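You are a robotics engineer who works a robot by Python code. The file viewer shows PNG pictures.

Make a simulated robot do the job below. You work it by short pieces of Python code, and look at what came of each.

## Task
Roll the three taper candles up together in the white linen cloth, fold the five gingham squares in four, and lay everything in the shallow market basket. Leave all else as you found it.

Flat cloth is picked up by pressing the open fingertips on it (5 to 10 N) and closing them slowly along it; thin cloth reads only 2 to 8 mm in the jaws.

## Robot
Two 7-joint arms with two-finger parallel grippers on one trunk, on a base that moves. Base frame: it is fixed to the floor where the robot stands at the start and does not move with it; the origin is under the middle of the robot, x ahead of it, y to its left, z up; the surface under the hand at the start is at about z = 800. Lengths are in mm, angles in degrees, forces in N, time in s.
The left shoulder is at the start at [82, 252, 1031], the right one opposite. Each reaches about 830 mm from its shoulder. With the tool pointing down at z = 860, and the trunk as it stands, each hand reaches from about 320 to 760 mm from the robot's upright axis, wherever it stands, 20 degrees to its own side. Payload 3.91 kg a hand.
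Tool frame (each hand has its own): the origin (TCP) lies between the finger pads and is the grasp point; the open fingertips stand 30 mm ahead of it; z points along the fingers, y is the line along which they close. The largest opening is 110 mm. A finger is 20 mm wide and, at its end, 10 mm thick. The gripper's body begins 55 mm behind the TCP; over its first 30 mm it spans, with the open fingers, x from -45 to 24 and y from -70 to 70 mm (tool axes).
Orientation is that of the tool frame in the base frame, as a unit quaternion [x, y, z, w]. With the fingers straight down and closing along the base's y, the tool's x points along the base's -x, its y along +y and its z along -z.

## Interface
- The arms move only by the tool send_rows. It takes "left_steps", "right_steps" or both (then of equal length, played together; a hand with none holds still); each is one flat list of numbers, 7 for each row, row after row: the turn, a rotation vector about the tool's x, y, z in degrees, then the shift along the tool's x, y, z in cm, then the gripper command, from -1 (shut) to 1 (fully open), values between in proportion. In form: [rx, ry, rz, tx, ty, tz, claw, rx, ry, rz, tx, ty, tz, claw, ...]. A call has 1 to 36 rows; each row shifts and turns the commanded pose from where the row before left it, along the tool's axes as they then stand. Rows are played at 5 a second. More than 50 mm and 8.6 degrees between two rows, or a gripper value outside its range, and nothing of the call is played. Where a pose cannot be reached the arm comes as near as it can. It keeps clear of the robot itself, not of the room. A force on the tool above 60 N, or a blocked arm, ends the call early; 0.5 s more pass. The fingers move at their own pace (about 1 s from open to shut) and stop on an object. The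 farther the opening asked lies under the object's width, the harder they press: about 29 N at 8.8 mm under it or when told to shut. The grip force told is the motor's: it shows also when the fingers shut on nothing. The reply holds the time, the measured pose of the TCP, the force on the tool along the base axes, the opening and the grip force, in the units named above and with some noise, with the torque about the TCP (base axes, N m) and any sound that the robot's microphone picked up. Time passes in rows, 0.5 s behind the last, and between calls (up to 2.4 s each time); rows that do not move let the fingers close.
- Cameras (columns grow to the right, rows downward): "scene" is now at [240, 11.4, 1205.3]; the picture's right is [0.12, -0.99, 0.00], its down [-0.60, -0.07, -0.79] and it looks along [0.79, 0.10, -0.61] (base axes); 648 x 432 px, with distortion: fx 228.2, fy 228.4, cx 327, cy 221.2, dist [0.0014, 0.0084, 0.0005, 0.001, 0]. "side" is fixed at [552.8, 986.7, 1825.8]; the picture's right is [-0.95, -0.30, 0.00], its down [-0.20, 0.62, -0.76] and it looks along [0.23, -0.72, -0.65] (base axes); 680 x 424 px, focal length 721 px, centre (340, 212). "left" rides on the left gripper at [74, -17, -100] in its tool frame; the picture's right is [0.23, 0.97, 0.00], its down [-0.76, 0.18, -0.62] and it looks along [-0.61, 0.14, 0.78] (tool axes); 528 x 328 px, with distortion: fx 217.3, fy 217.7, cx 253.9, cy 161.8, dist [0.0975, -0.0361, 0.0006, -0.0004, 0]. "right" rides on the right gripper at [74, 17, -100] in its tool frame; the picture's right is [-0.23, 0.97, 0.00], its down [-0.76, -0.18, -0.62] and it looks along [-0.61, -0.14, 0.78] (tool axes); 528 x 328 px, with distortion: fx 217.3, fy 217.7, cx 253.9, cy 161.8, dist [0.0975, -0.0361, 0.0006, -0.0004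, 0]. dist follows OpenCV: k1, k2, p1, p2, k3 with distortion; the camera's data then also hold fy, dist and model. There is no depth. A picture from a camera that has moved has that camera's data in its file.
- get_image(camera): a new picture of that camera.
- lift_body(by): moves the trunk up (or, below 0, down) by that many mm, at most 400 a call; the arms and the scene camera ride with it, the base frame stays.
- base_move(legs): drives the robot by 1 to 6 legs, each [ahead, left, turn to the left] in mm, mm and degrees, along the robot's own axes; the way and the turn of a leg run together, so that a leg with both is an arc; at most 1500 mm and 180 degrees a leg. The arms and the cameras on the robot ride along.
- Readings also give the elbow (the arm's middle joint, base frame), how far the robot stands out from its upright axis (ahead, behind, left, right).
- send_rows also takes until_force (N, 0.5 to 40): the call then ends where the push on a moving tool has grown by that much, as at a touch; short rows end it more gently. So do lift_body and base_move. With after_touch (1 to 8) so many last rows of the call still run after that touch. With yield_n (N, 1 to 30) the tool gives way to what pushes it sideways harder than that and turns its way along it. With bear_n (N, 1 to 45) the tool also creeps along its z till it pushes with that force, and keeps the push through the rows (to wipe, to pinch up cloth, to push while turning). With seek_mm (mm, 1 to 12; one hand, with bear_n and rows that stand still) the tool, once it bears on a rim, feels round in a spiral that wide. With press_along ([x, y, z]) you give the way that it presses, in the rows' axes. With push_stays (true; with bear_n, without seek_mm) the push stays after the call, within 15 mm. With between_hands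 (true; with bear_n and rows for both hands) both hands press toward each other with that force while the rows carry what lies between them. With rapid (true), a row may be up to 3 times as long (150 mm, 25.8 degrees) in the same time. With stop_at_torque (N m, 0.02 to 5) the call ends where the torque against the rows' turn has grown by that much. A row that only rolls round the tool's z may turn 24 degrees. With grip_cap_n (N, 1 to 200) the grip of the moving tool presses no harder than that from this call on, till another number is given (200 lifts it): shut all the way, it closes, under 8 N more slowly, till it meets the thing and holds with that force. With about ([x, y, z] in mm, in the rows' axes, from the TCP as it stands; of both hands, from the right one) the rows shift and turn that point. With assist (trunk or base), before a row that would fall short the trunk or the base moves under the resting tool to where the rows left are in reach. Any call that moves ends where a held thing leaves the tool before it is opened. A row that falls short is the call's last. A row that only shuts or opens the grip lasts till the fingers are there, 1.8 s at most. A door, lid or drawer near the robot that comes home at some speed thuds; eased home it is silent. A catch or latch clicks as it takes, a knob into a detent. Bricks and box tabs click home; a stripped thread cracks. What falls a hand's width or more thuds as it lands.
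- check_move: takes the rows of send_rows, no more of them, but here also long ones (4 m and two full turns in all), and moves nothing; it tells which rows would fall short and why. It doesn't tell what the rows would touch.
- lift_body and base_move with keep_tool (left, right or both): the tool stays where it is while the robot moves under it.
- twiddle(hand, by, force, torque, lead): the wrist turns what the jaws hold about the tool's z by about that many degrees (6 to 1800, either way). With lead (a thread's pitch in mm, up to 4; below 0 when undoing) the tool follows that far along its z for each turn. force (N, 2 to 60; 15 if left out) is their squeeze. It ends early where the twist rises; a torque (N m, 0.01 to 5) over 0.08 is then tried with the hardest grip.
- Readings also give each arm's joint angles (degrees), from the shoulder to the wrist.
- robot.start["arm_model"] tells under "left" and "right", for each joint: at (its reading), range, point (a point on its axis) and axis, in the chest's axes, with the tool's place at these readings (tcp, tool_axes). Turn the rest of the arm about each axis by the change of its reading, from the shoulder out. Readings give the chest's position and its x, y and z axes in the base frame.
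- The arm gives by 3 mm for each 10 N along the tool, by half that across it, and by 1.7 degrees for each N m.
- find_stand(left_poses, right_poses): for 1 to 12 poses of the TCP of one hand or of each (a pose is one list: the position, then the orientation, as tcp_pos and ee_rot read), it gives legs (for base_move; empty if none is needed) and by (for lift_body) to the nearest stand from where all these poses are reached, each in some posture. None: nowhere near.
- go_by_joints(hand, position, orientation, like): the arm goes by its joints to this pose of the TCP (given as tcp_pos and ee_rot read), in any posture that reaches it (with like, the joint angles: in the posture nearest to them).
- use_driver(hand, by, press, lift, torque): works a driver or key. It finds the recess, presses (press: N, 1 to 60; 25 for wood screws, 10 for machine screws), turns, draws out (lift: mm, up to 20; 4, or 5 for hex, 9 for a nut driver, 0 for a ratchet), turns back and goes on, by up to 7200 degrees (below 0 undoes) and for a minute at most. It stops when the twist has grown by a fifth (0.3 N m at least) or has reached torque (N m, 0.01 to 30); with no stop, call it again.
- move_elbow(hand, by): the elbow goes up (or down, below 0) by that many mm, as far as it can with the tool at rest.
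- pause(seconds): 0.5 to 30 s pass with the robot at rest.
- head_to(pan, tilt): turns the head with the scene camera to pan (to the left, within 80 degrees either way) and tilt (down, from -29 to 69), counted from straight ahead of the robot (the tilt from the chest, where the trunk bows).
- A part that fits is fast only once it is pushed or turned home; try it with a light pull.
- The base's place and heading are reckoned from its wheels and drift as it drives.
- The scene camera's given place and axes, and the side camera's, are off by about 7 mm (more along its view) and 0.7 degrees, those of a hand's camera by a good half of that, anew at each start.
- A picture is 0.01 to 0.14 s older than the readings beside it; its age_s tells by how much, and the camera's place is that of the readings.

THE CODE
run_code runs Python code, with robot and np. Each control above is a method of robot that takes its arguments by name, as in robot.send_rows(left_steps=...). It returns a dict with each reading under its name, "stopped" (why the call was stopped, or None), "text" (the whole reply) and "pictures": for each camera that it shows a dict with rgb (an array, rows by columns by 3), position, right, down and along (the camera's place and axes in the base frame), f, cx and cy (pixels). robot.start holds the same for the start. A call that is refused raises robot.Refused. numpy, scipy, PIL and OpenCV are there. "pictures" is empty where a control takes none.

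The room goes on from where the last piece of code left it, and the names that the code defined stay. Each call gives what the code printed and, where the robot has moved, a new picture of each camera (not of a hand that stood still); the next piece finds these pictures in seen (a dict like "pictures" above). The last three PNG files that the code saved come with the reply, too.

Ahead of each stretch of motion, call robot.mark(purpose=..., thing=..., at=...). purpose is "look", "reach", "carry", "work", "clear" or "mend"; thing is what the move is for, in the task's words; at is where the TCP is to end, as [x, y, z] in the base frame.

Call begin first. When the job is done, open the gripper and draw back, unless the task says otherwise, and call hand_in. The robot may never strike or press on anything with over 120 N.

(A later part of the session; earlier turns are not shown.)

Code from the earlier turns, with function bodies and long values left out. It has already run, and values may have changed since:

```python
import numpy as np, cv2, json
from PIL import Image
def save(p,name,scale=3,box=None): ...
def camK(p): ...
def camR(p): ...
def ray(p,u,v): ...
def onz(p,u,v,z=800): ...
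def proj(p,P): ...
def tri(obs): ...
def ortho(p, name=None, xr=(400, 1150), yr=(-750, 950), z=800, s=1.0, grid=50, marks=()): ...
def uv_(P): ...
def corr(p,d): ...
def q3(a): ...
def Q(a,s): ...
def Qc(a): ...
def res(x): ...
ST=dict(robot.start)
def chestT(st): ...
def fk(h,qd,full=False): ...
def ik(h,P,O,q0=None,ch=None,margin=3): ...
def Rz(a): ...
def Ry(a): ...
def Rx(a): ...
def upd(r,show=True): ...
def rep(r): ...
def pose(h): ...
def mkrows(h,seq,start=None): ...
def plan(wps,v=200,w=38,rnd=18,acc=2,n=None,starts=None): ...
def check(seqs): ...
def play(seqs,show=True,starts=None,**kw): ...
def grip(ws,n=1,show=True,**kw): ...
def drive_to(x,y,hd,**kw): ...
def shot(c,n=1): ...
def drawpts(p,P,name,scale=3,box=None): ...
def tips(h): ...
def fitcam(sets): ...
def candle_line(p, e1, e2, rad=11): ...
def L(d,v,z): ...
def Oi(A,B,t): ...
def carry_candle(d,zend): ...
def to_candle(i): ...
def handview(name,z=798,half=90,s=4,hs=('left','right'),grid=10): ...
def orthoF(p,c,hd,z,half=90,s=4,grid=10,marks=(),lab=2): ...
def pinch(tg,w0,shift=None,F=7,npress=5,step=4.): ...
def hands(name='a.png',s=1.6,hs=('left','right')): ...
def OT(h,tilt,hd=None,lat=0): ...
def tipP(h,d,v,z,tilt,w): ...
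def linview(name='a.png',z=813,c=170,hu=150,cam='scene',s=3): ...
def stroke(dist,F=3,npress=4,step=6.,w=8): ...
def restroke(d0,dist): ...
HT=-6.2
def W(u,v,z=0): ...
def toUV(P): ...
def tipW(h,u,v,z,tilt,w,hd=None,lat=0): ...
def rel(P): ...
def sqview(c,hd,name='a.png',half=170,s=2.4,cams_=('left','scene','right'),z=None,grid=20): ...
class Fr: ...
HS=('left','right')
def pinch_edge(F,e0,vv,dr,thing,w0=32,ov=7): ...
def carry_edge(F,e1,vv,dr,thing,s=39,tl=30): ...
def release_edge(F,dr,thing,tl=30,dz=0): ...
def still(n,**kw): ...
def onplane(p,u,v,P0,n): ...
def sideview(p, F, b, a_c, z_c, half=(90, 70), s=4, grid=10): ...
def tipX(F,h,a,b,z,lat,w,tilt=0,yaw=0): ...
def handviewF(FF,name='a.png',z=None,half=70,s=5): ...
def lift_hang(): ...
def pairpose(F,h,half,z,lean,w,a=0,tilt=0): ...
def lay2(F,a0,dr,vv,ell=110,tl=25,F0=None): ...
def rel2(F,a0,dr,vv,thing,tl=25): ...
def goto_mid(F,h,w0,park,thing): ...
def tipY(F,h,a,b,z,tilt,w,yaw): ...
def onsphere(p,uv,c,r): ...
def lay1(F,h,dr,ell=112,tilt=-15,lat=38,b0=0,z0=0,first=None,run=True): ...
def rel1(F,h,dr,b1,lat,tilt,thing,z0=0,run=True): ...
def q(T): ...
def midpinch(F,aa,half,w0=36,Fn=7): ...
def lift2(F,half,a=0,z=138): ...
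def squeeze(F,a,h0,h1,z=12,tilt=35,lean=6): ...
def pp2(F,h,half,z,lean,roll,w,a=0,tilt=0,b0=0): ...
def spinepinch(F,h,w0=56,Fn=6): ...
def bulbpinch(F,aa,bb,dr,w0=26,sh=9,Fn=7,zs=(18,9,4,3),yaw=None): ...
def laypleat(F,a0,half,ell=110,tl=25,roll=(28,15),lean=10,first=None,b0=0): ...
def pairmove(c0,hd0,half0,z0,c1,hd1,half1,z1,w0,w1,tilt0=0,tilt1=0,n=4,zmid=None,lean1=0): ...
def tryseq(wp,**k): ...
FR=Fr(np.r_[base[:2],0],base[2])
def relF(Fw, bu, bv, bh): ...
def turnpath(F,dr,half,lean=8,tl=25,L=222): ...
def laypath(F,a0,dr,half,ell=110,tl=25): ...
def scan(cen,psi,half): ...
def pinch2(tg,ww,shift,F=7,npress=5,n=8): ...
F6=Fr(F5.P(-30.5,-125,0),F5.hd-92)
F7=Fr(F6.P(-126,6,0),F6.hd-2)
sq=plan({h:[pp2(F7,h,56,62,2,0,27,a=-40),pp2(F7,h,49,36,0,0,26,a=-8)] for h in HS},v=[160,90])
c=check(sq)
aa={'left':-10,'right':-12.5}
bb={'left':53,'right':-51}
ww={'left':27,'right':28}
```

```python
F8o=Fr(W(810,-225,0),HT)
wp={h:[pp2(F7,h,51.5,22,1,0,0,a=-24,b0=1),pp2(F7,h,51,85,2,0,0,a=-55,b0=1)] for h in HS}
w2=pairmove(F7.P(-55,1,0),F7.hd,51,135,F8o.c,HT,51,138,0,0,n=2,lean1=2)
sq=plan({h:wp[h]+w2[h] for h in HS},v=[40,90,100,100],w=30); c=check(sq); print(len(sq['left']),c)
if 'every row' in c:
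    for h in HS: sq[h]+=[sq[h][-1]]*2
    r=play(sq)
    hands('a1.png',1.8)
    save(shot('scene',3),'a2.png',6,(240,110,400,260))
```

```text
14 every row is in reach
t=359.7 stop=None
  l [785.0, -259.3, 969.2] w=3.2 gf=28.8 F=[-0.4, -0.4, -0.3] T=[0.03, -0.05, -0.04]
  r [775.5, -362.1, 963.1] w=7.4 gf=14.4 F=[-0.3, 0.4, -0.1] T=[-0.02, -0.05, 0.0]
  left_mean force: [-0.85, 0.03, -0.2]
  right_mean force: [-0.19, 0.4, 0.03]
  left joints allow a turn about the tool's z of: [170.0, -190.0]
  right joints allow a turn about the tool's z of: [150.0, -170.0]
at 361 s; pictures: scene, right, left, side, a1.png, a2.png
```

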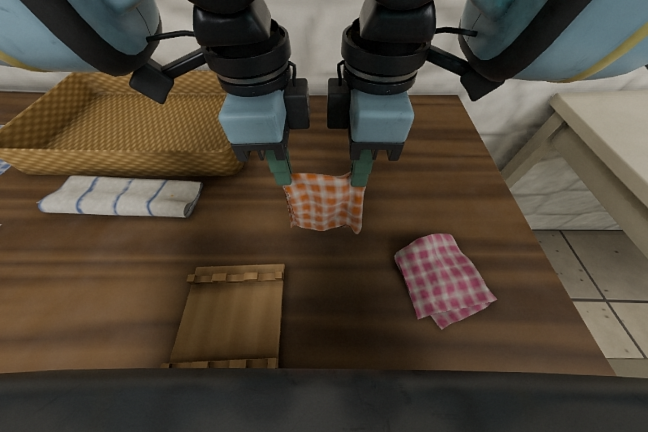

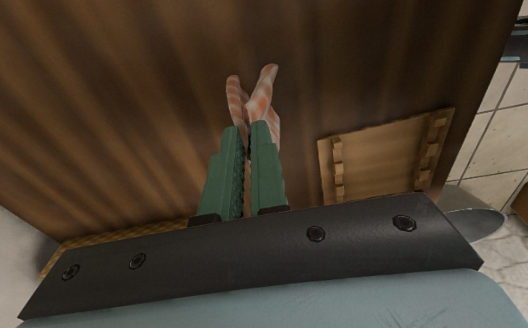

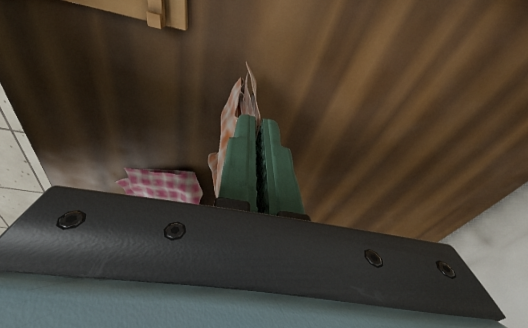

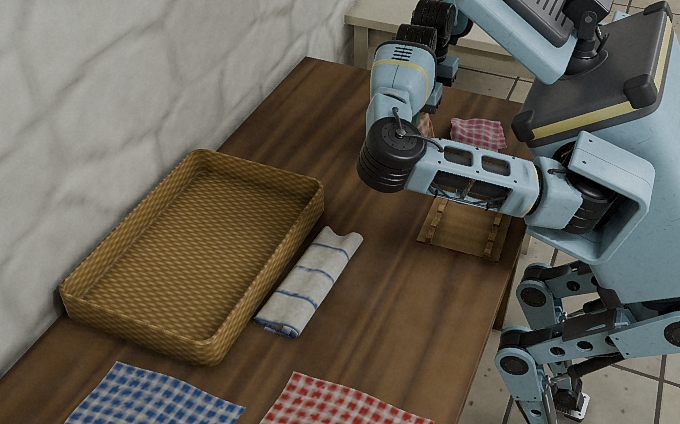

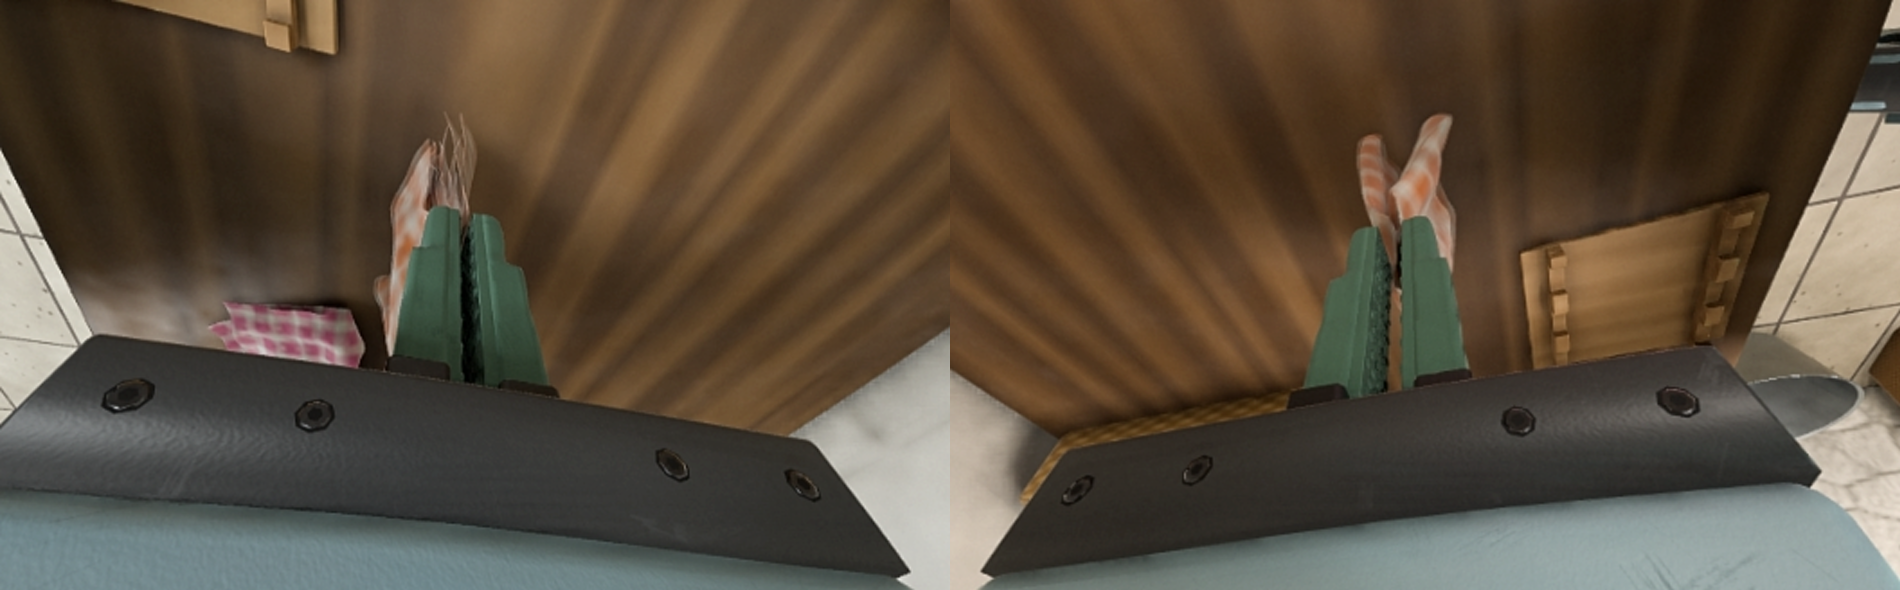

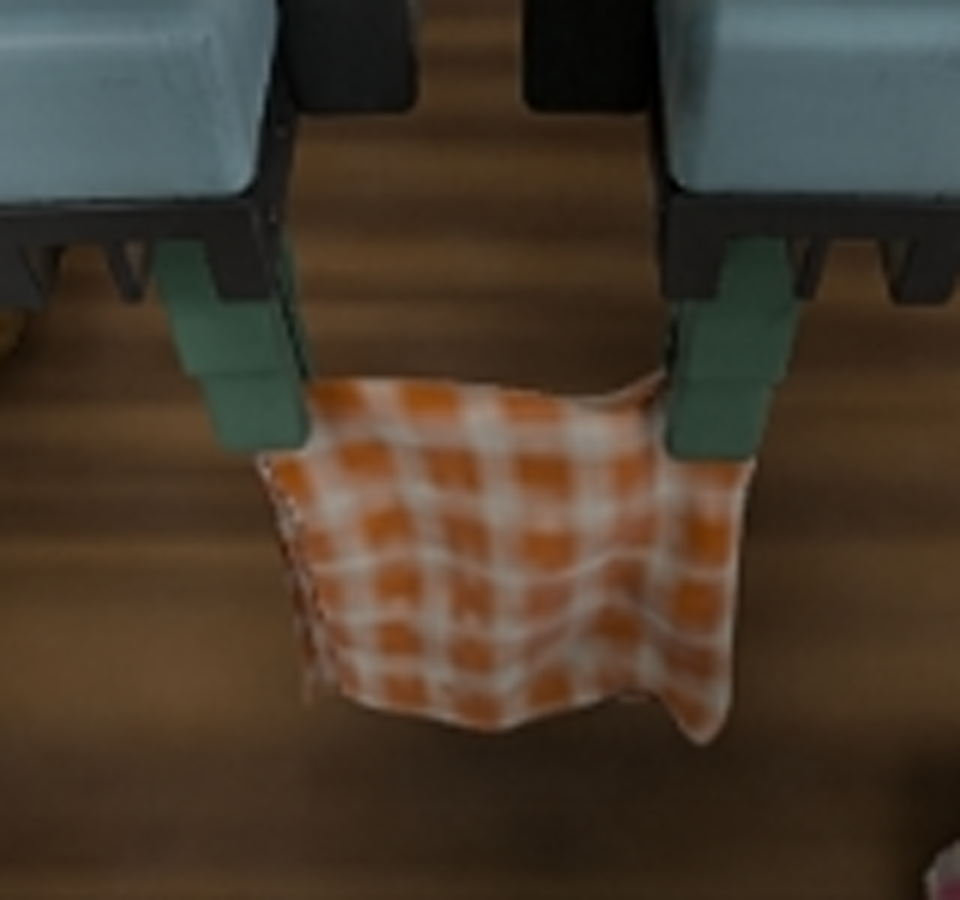

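```python
vv={'left':52.5,'right':-52.5}
r=lay2(F8o,0,1,vv,ell=110,tl=25)
if r:
    rel2(F8o,0,1,vv,'orange gingham square',tl=25)
    hands('a1.png',1.8)
    ps=sqview(F8o.P(75,0,0),HT,'a2.png',half=100,s=3.3,cams_=('left','scene','right'),grid=10,z={'left':810,'right':804,'scene':810})
```

```text
t=366.3 stop=None
  l [923.4, -273.4, 892.8] w=31.8 gf=0.1 F=[-0.5, 0.3, -0.5] T=[-0.01, -0.05, -0.01]
  r [912.9, -378.0, 885.3] w=31.8 gf=0.0 F=[0.1, 0.2, 0.3] T=[-0.04, 0.01, 0.0]
  left joints allow a turn about the tool's z of: [130.0, -230.0]
  right joints allow a turn about the tool's z of: [150.0, -130.0]
at 366 s; pictures: scene, right, left, side, a1.png, a2.png
```

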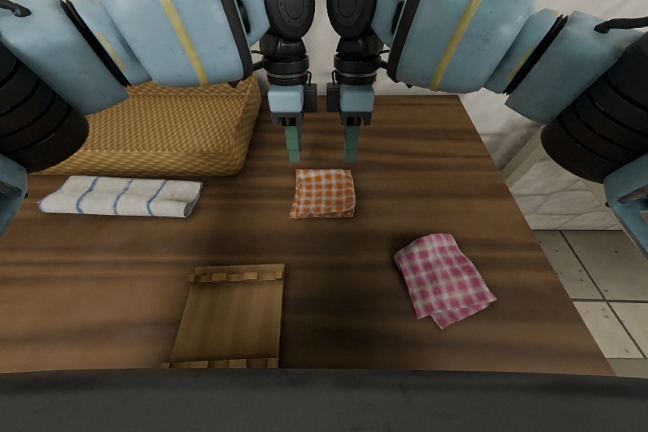

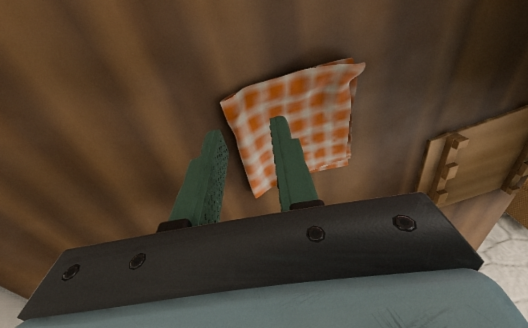

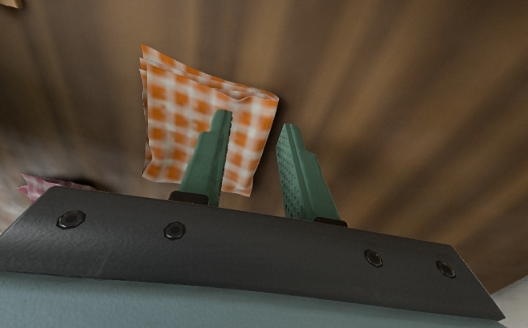

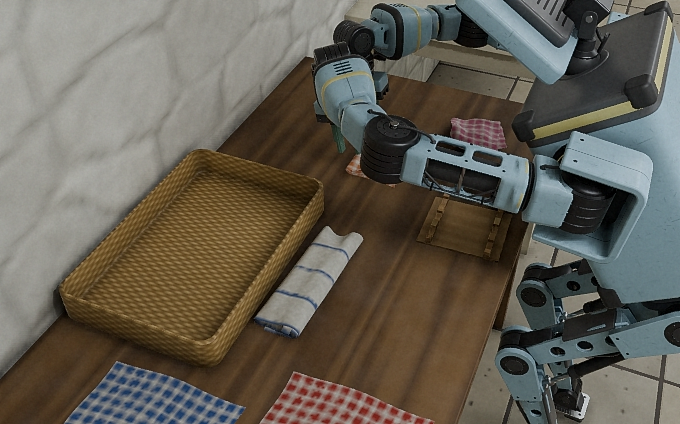

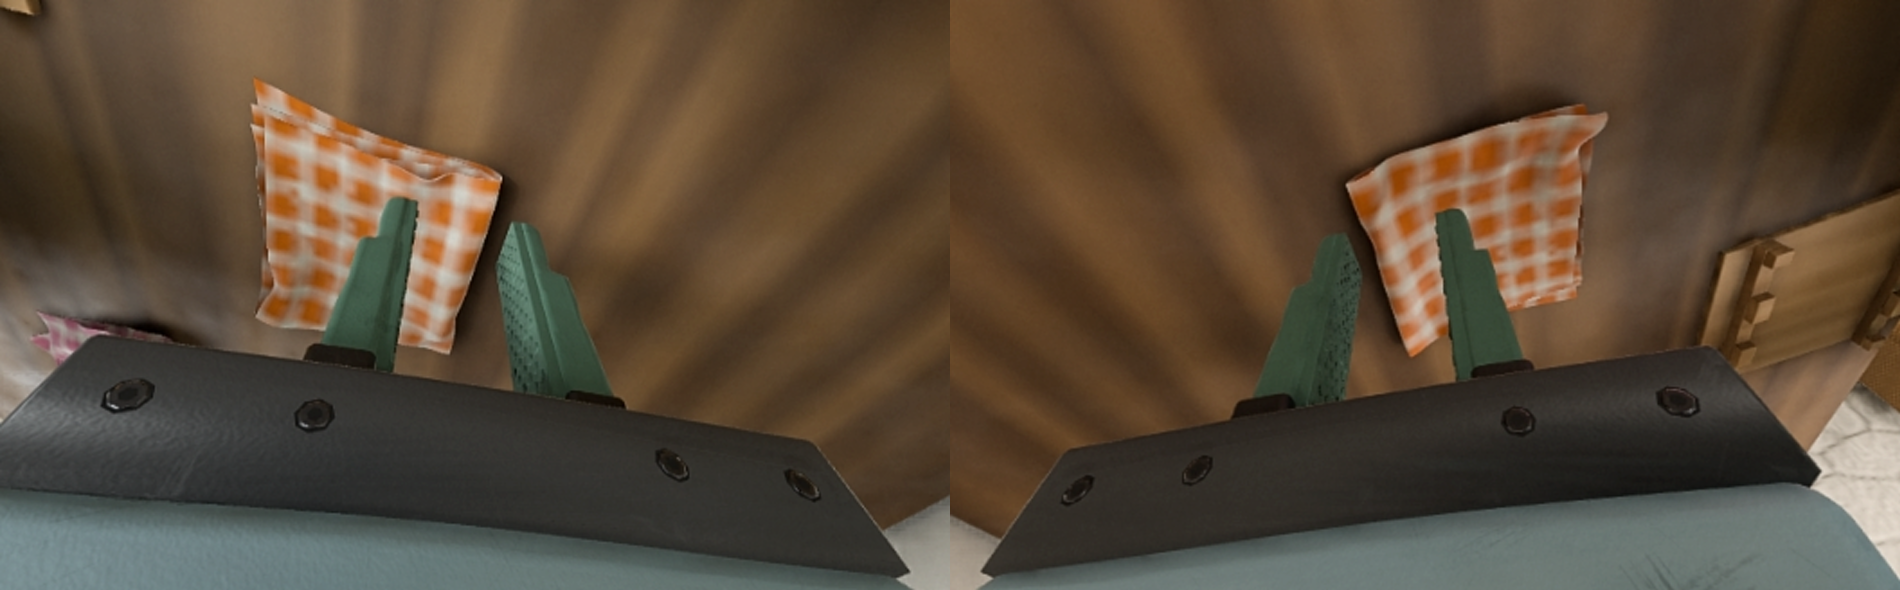

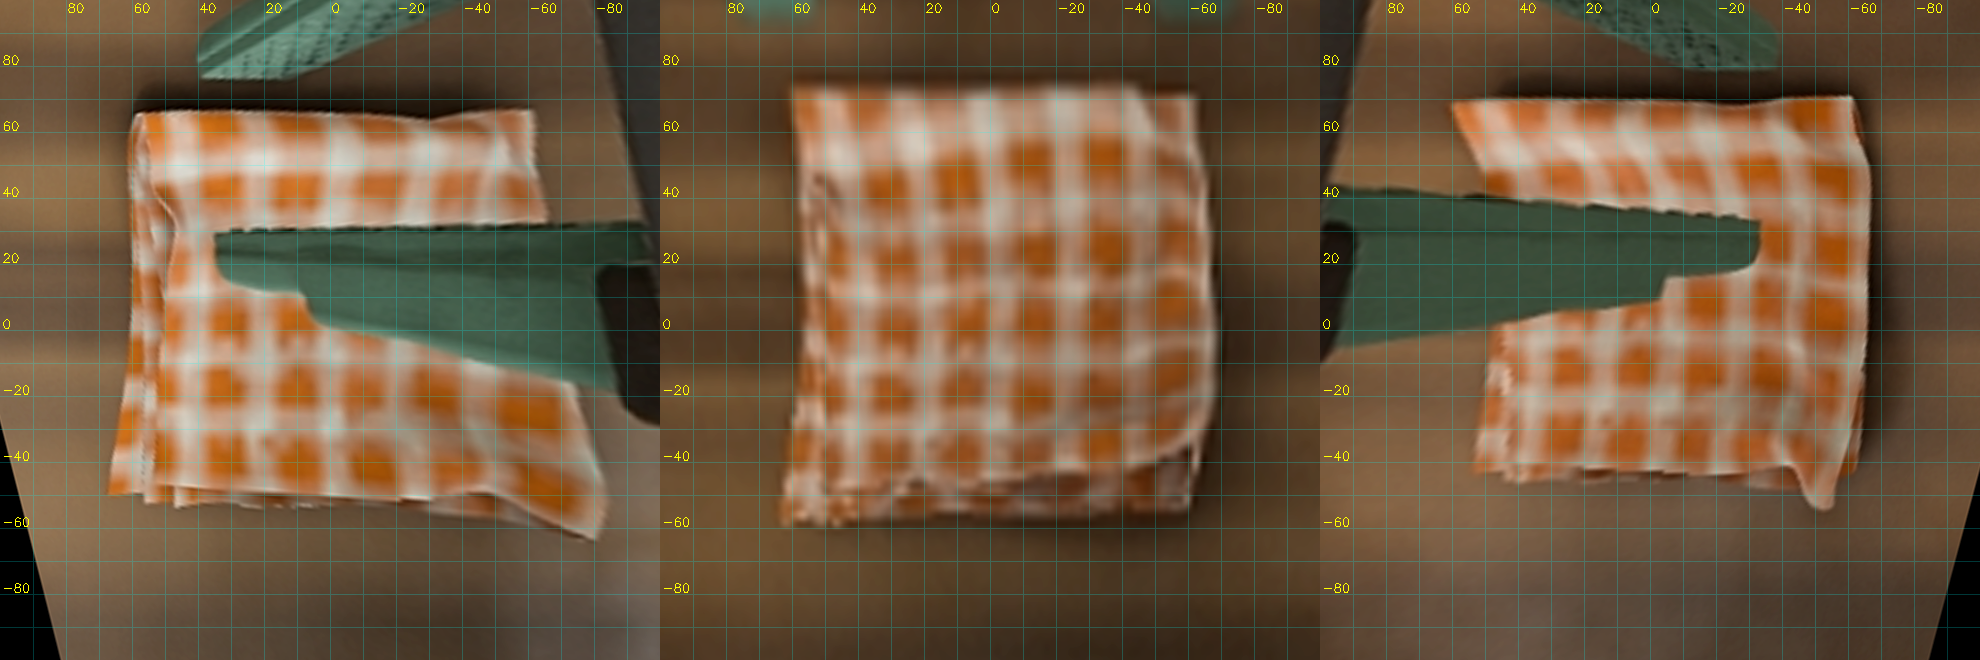

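```python
def turn2(F,half=50,L=215):
    # F: origin at the near edge, a along the piece; left hand on the open corner
    Lp=[(-22,30,50,0,36),(12,22,50,0,36),(14,20,50,0,0),(35,55,35,2,0),(85,84,12,3,0),(140,76,-6,4,0),(190,45,-16,4,0),(L+8,14,-22,4,0),(L+20,45,-16,4,30)]
    Rp=[(30,45,0,0,0),(30,45,0,0,0),(30,45,0,0,0),(45,62,0,2,0),(90,84,0,3,0),(140,76,-6,4,0),(188,45,-16,4,0),(L+8,14,-22,4,0),(L+20,45,-16,4,30)]
    return {h:[pp2(F,h,half,z,l,0,w,a=a,tilt=t) for a,z,t,l,w in P] for h,P in (('left',Lp),('right',Rp))}
for psi in (40,50,60):
  for ah,lt in ((480,0),(520,0),(550,0),(520,50),(520,-50)):
    cen=FR.P(ah,lt,0); phi=psi-90; Fc=Fr(cen,FR.hd+phi); Fe=Fr(Fc.P(-125,0,0),Fc.hd)
    wp=pairmove(F8o.P(132,0,0),HT,52.5,58,Fe.P(10,0,0),Fe.hd,52,20,0,0,tilt0=-11,n=2); tp=turn2(Fe)
    F1=Fr(cen,FR.hd+psi); w1=pairmove(F8o.P(132,0,0),HT,52.5,58,F1.P(78,0,0),F1.hd,98,138,0,0,tilt0=-11,n=3); lp=laypath(F1,78,-1,98)
    print(psi,ah,lt,tryseq({h:w1[h]+lp[h][1:] for h in HS})[:70],'|',tryseq({h:wp[h]+tp[h] for h in HS})[:90])
```

```text
40 480 0 ok | left hand would fall short: row 12, 22, 23 (row 12: joint 4 at its end (1 is at the should
40 520 0 ok | left hand would fall short: row 22, 23 (row 22: the arm would meet the robot's body; short
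40 550 0 ok | left hand would fall short: row 22, 23 (row 22: the arm is stretched; short by 44.0 mm and
40 520 50 ok | left hand would fall short: row 23 (row 23: the arm is stretched; short by 27.0 mm and 1.0
40 520 -50 ok | left hand would fall short: row 21, 22, 23 (row 21: the arm would meet the robot's body; s
50 480 0 ok | left hand would fall short: row 10, 11, 12, 21, 22 (row 10: joint 4 at its end (1 is at th
50 520 0 ok | left hand would fall short: row 11, 21, 22 (row 11: joint 4 at its end (1 is at the should
50 550 0 right hand would fall short: row 7 (row 7: the arm would meet the robo | left hand would fall short: row 21, 22 (row 21: the arm is stretched; short by 40.0 mm and
50 520 50 right hand would fall short: row 7 (row 7: the arm would meet the robo | left hand would fall short: row 11, 21, 22 (row 11: joint 4 at its end (1 is at the should
50 520 -50 ok | left hand would fall short: row 21, 22 (row 21: the arm would meet the robot's body; short
60 480 0 ok | left hand would fall short: row 9, 10, 11, 12, 20, 21, 22, 23 (row 9: joint 4 at its end (
60 520 0 ok | left hand would fall short: row 9, 10, 11, 19, 20, 21 (row 9: joint 4 at its end (1 is at 
60 550 0 right hand would fall short: row 7, 8 (row 7: the arm would meet the r | left hand would fall short: row 10, 20, 21 (row 10: joint 4 at its end (1 is at the should
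60 520 50 right hand would fall short: row 7, 8 (row 7: the arm would meet the r | left hand would fall short: row 10, 11, 20, 21, 22 (row 10: joint 4 at its end (1 is at th
60 520 -50 ok | left hand would fall short: row 10, 19, 20, 21 (row 10: joint 4 at its end (1 is at the sh
at 366 s; pictures: scene, side
```

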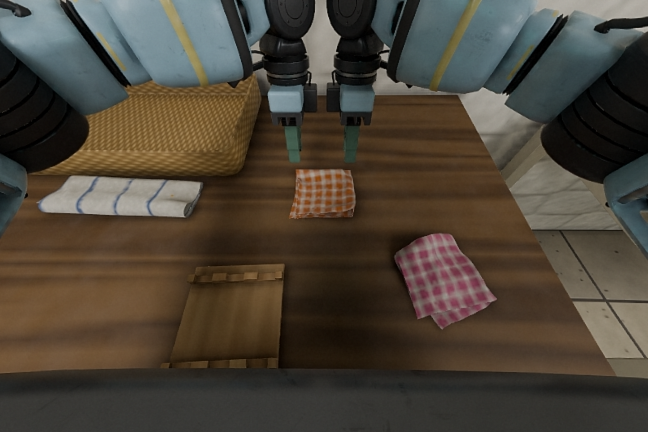

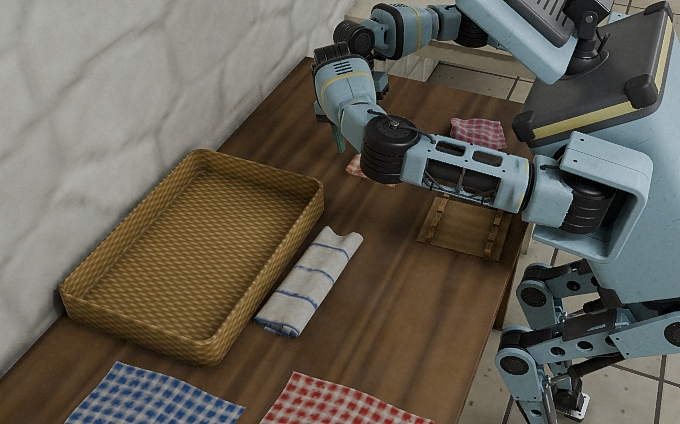

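```python
def turn3(F,half=50):
    Lp=[(-10,70,0,0,40),(-35,70,-15,2,40),(-40,30,-15,2,40),(-50,30,-15,2,0),(-100,84,0,3,0),(-188,55,16,5,0),(-224,14,28,5,0),(-238,38,22,5,30)]
    Rp=[(-22,3,0,0,0),(-55,62,0,2,0),(-55,62,0,2,0),(-55,62,0,2,0),(-100,84,0,3,0),(-188,55,16,5,0),(-224,14,28,5,0),(-238,38,22,5,30)]
    return {h:[pp2(F,h,half,z,l,0,w,a=a,tilt=t) for a,z,t,l,w in P] for h,P in (('left',Lp),('right',Rp))}
for psi in (50,60):
  for ah,lt in ((470,0),(500,0),(520,0),(500,50),(500,-50)):
    cen=FR.P(ah,lt,0); phi=psi-90; Fc=Fr(cen,FR.hd+phi); Fe=Fr(Fc.P(125,0,0),Fc.hd)
    wp=pairmove(F8o.P(132,0,0),HT,52.5,58,Fe.P(-10,0,0),Fe.hd,52,20,0,0,tilt0=-11,n=2); tp=turn3(Fe)
    F1=Fr(cen,FR.hd+psi); w1=pairmove(F8o.P(132,0,0),HT,52.5,58,F1.P(78,0,0),F1.hd,98,138,0,0,tilt0=-11,n=3); lp=laypath(F1,78,-1,98)
    print(psi,ah,lt,tryseq({h:w1[h]+lp[h][1:] for h in HS})[:70],'|',tryseq({h:wp[h]+tp[h] for h in HS})[:90])
sd=shot('side',4)
Image.fromarray(orthoF(sd,W(850,560,0),HT,803,(330,250),1.6,20,lab=5)).save('a1.png')
```

```text
50 470 0 ok | ok
50 500 0 ok | left hand would fall short: row 9 (row 9: the arm would meet the robot's body; short by 11
50 520 0 ok | left hand would fall short: row 8, 9 (row 8: the arm would meet the robot's body; short by
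50 500 50 ok | ok
50 500 -50 ok | left hand would fall short: row 6, 7, 8, 9 (row 6: the arm would meet the robot's body; sh
60 470 0 ok | ok
60 500 0 ok | ok
60 520 0 ok | left hand would fall short: row 7 (row 7: the arm would meet the robot's body; short by 7.
60 500 50 right hand would fall short: row 8 (row 8: the arm would meet the robo | ok
60 500 -50 ok | left hand would fall short: row 6, 7 (row 6: the arm would meet the robot's body; short by
at 366 s; pictures: scene, side, a1.png
```

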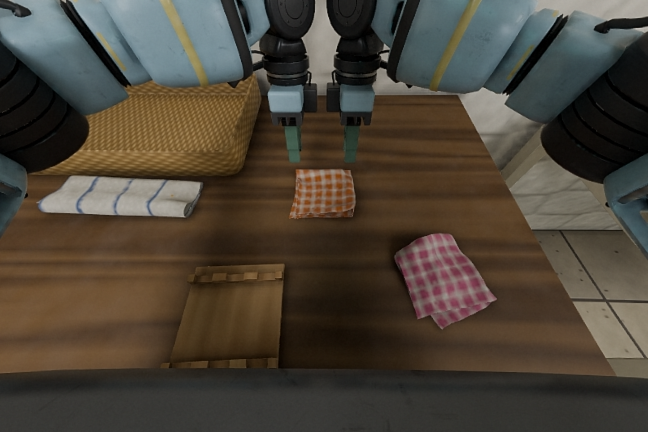

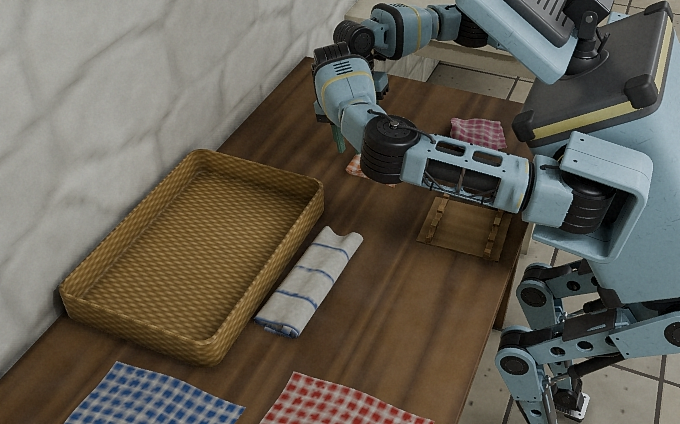

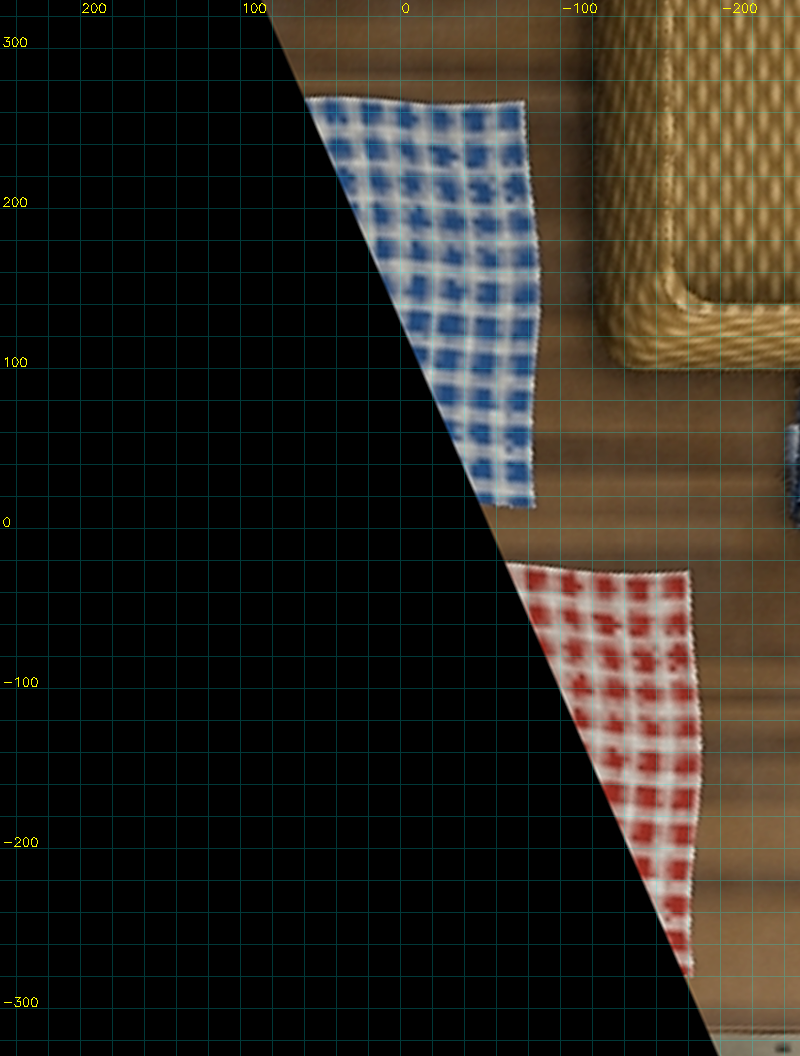

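```python
FRd=Fr(W(695,502,0),HT)
robot.mark(purpose='reach',thing='red gingham square',at=list(FRd.tip('right',0,-95,3,0,36)[0]))
B=W(212,468,0); drive_to(B[0],B[1],HT)
ps=sqview(FRd.c,HT,'a1.png',half=160,s=2.05,cams_=('left','scene','right'))
```

```text
t=392.3 stop=None
  l [848.3, 447.7, 892.4] w=31.7 gf=0.1 F=[-2.3, -2.2, 0.1] T=[0.07, -0.04, -0.06]
  r [837.8, 343.7, 885.1] w=31.8 gf=0.2 F=[-0.4, 0.2, 0.0] T=[-0.03, -0.05, 0.0]
[260.0, 445.0, -6.1] [680.0, 320.0, 370.0, 330.0]
at 392 s; pictures: scene, right, left, side, a1.png
```

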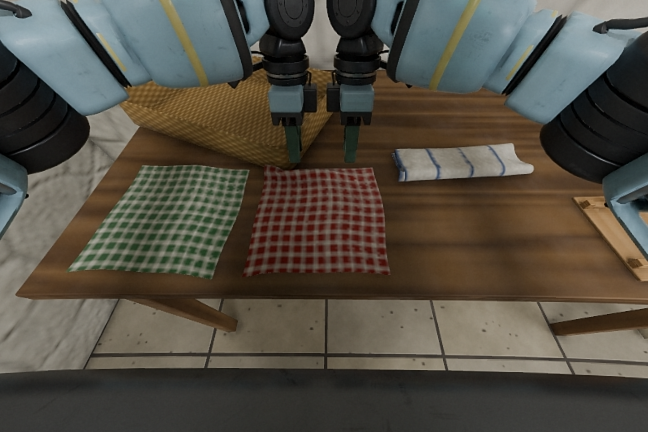

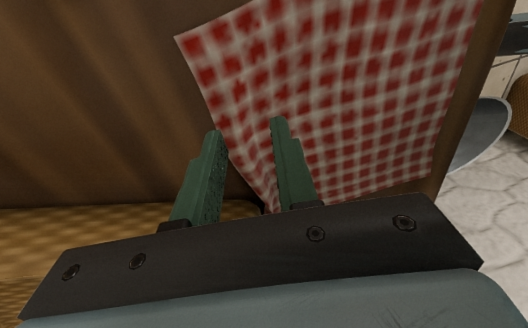

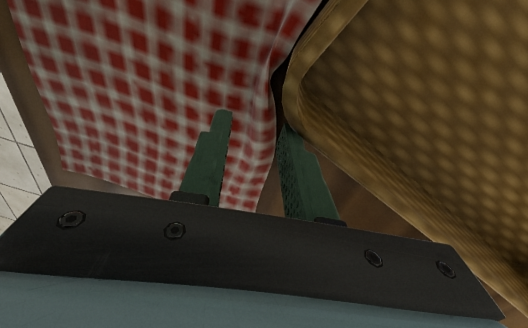

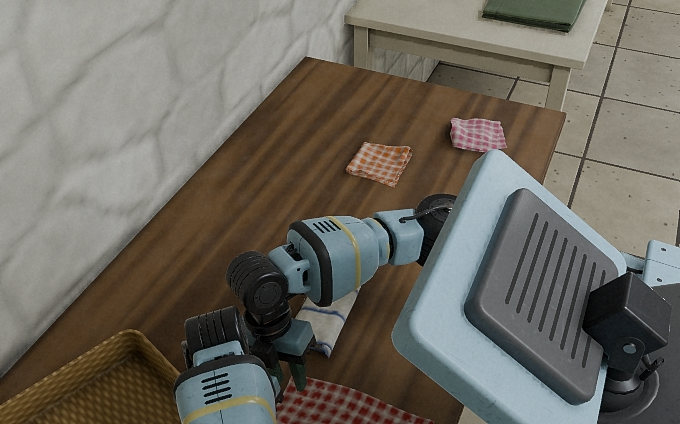

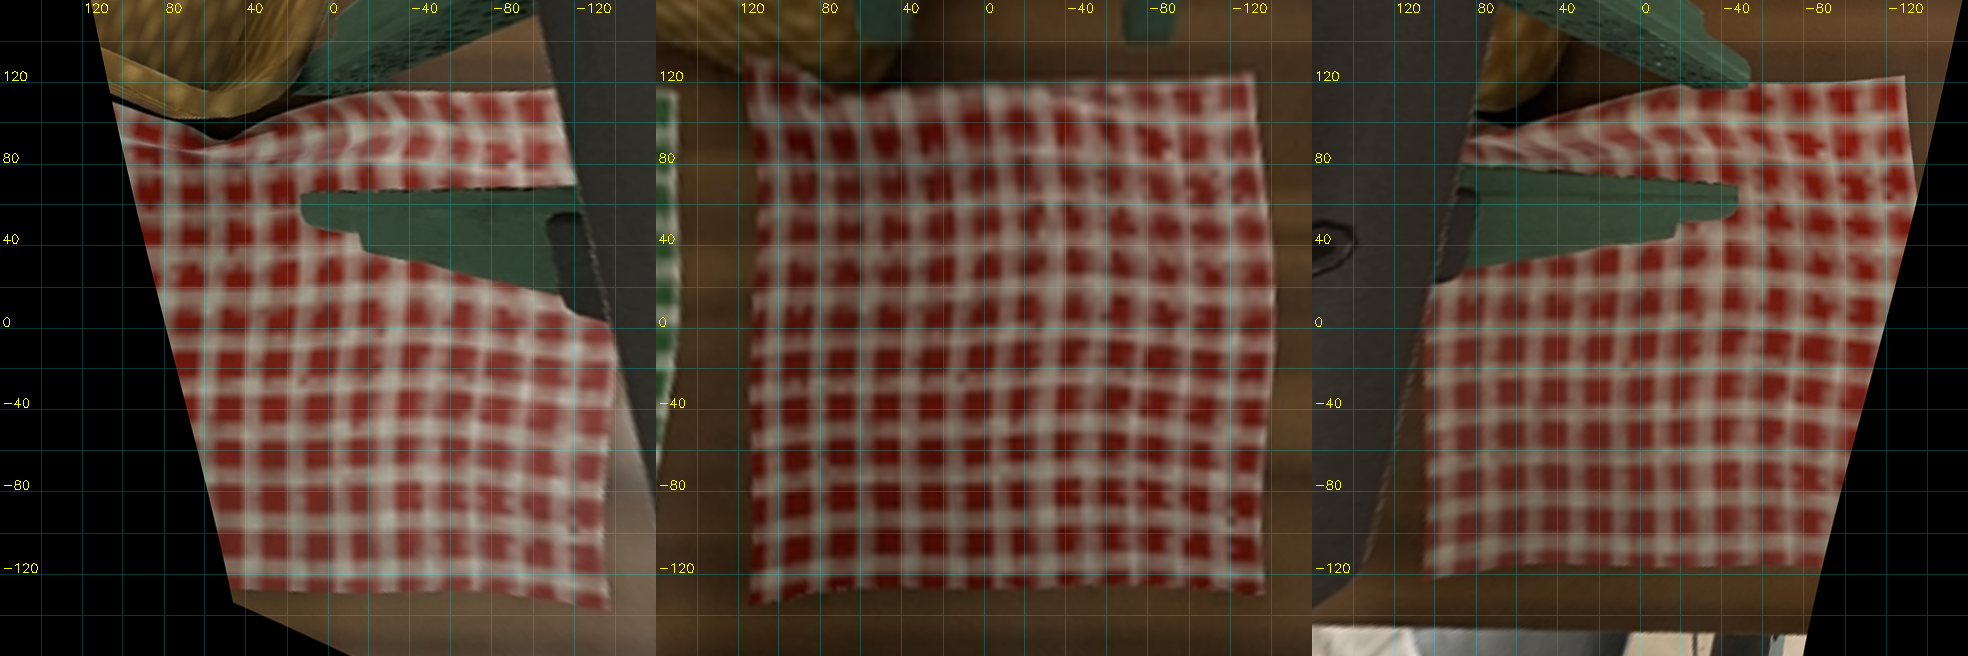

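```python
bs=np.array(ST['robot x, y, heading']); FR=Fr(np.r_[bs[:2],0],bs[2])
print([np.round(FR.loc(pose(h)[0])) for h in HS])
robot.mark(purpose='mend',thing='market basket',at=list(FR.tip('left',470,230,200,0,60)[0]))
wp={'left':[FR.tip('left',555,36,62,-8,32),FR.tip('left',520,50,130,0,40),FR.tip('left',450,250,190,0,60)],
    'right':[FR.tip('right',555,-70,62,-8,32),FR.tip('right',520,-90,130,0,40),FR.tip('right',450,-250,190,0,60)]}
sq=plan(wp,v=[60,130,200]); c=check(sq); print(c)
if 'every row' in c:
    play(sq)
    p=shot('scene',4); save(p,'a1.png',2.5)
    Image.fromarray(orthoF(p,W(910,560,0),HT,803,(400,520),1.5,20,lab=5)).save('a2.png')
```

```text
[array([585.,  65., 892.]), array([585., -39., 885.])]
every row is in reach
t=395.6 stop=None
  l [733.3, 646.1, 1024.3] w=58.9 gf=0.0 F=[-0.9, -0.3, -0.2] T=[0.06, -0.12, -0.01]
  r [680.8, 148.9, 1018.1] w=58.4 gf=0.1 F=[-0.1, 0.2, -0.1] T=[-0.03, -0.01, -0.01]
  left joints allow a turn about the tool's z of: [140.0, -200.0]
  right joints allow a turn about the tool's z of: [200.0, -140.0]
at 396 s; pictures: scene, right, left, side, a1.png, a2.png
```

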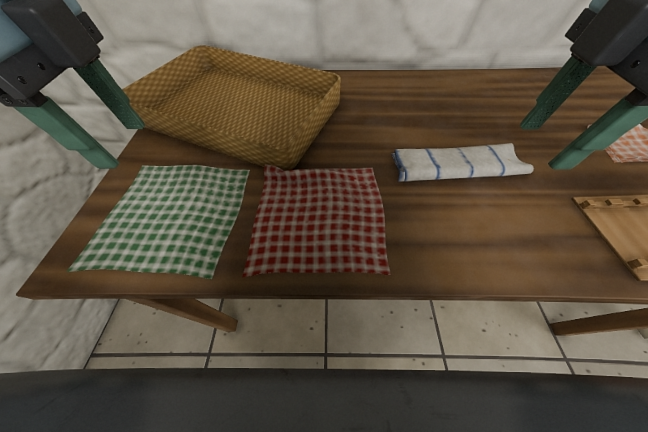

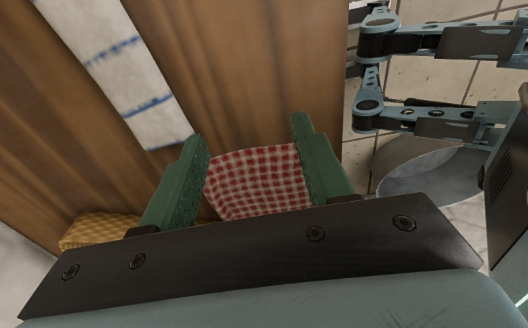

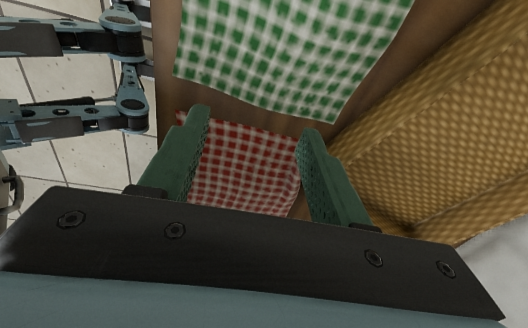

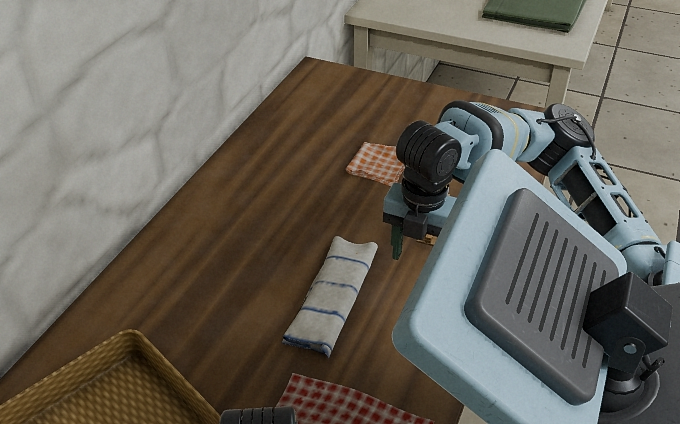

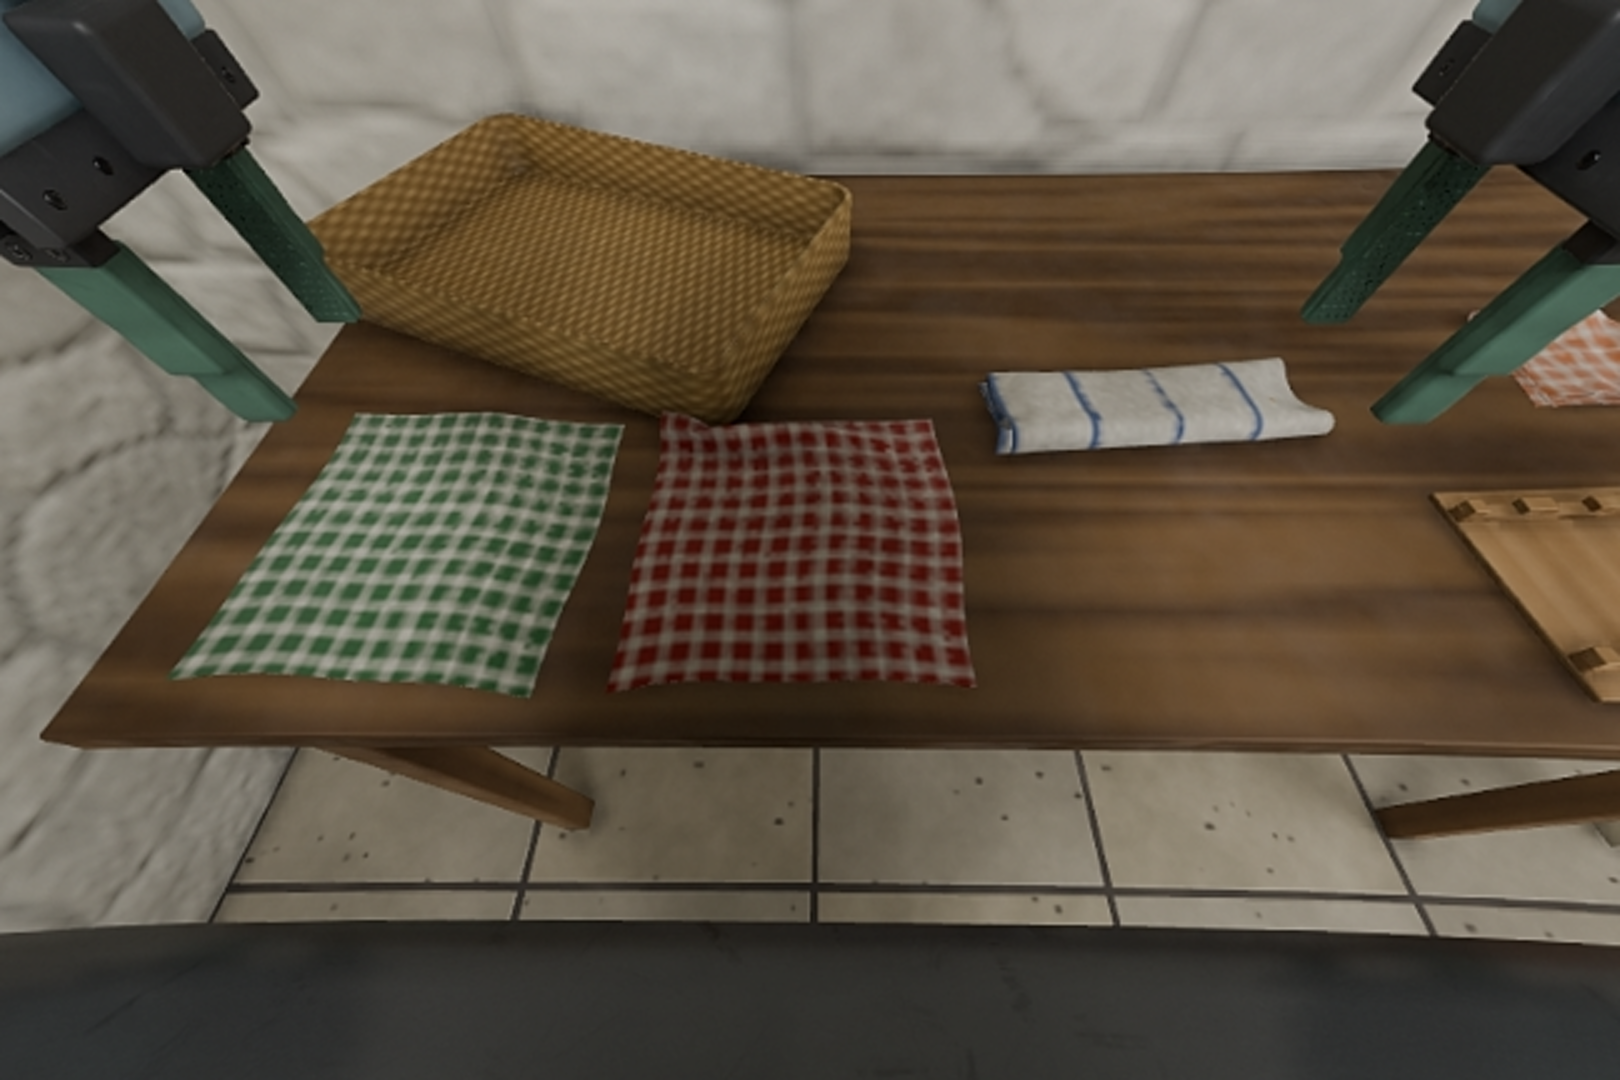

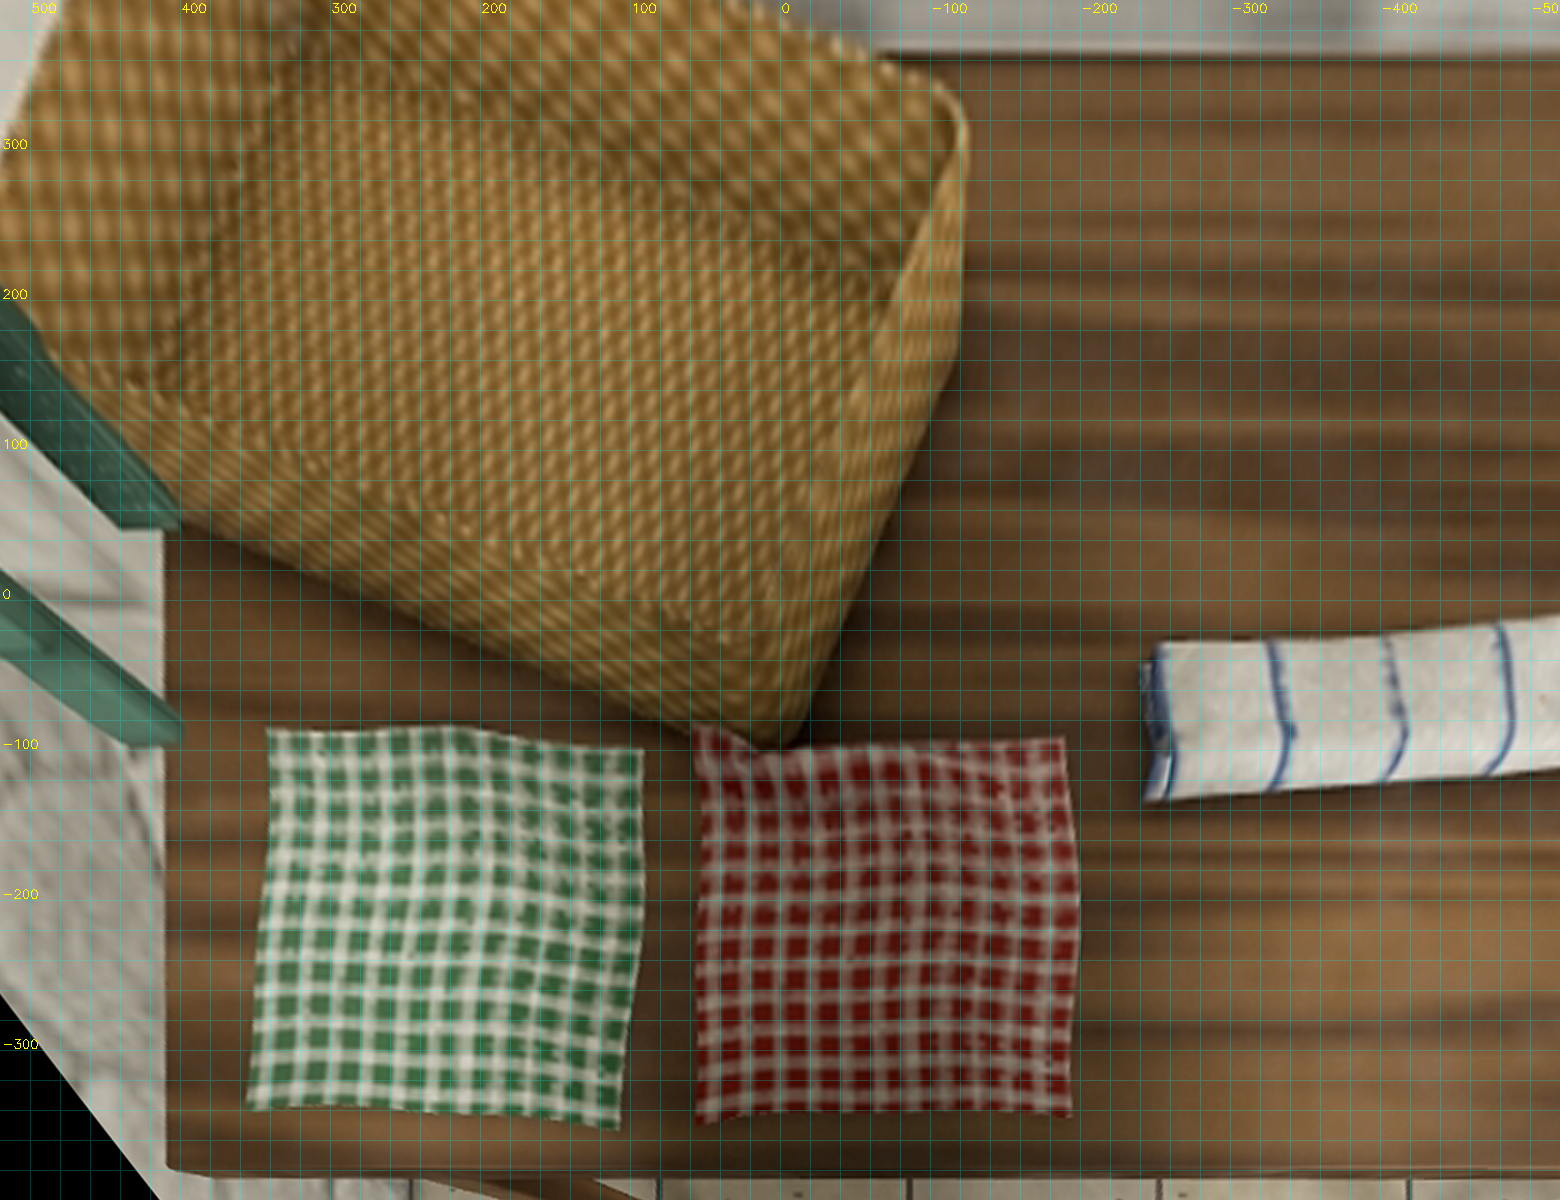

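```python
robot.mark(purpose='look',thing='blue gingham square',at=list(pose('left')[0]))
p0=shot('scene',6); save(p0,'a2.png',7,(110,30,360,180))
r=robot.head_to(pan=42,tilt=52); upd(r,False)
p=shot('scene',5); save(p,'a1.png',2.5)
save(shot('left',4),'a3.png',2.5)
```

```text
at 397 s; pictures: scene, side, a2.png, a1.png, a3.png
```

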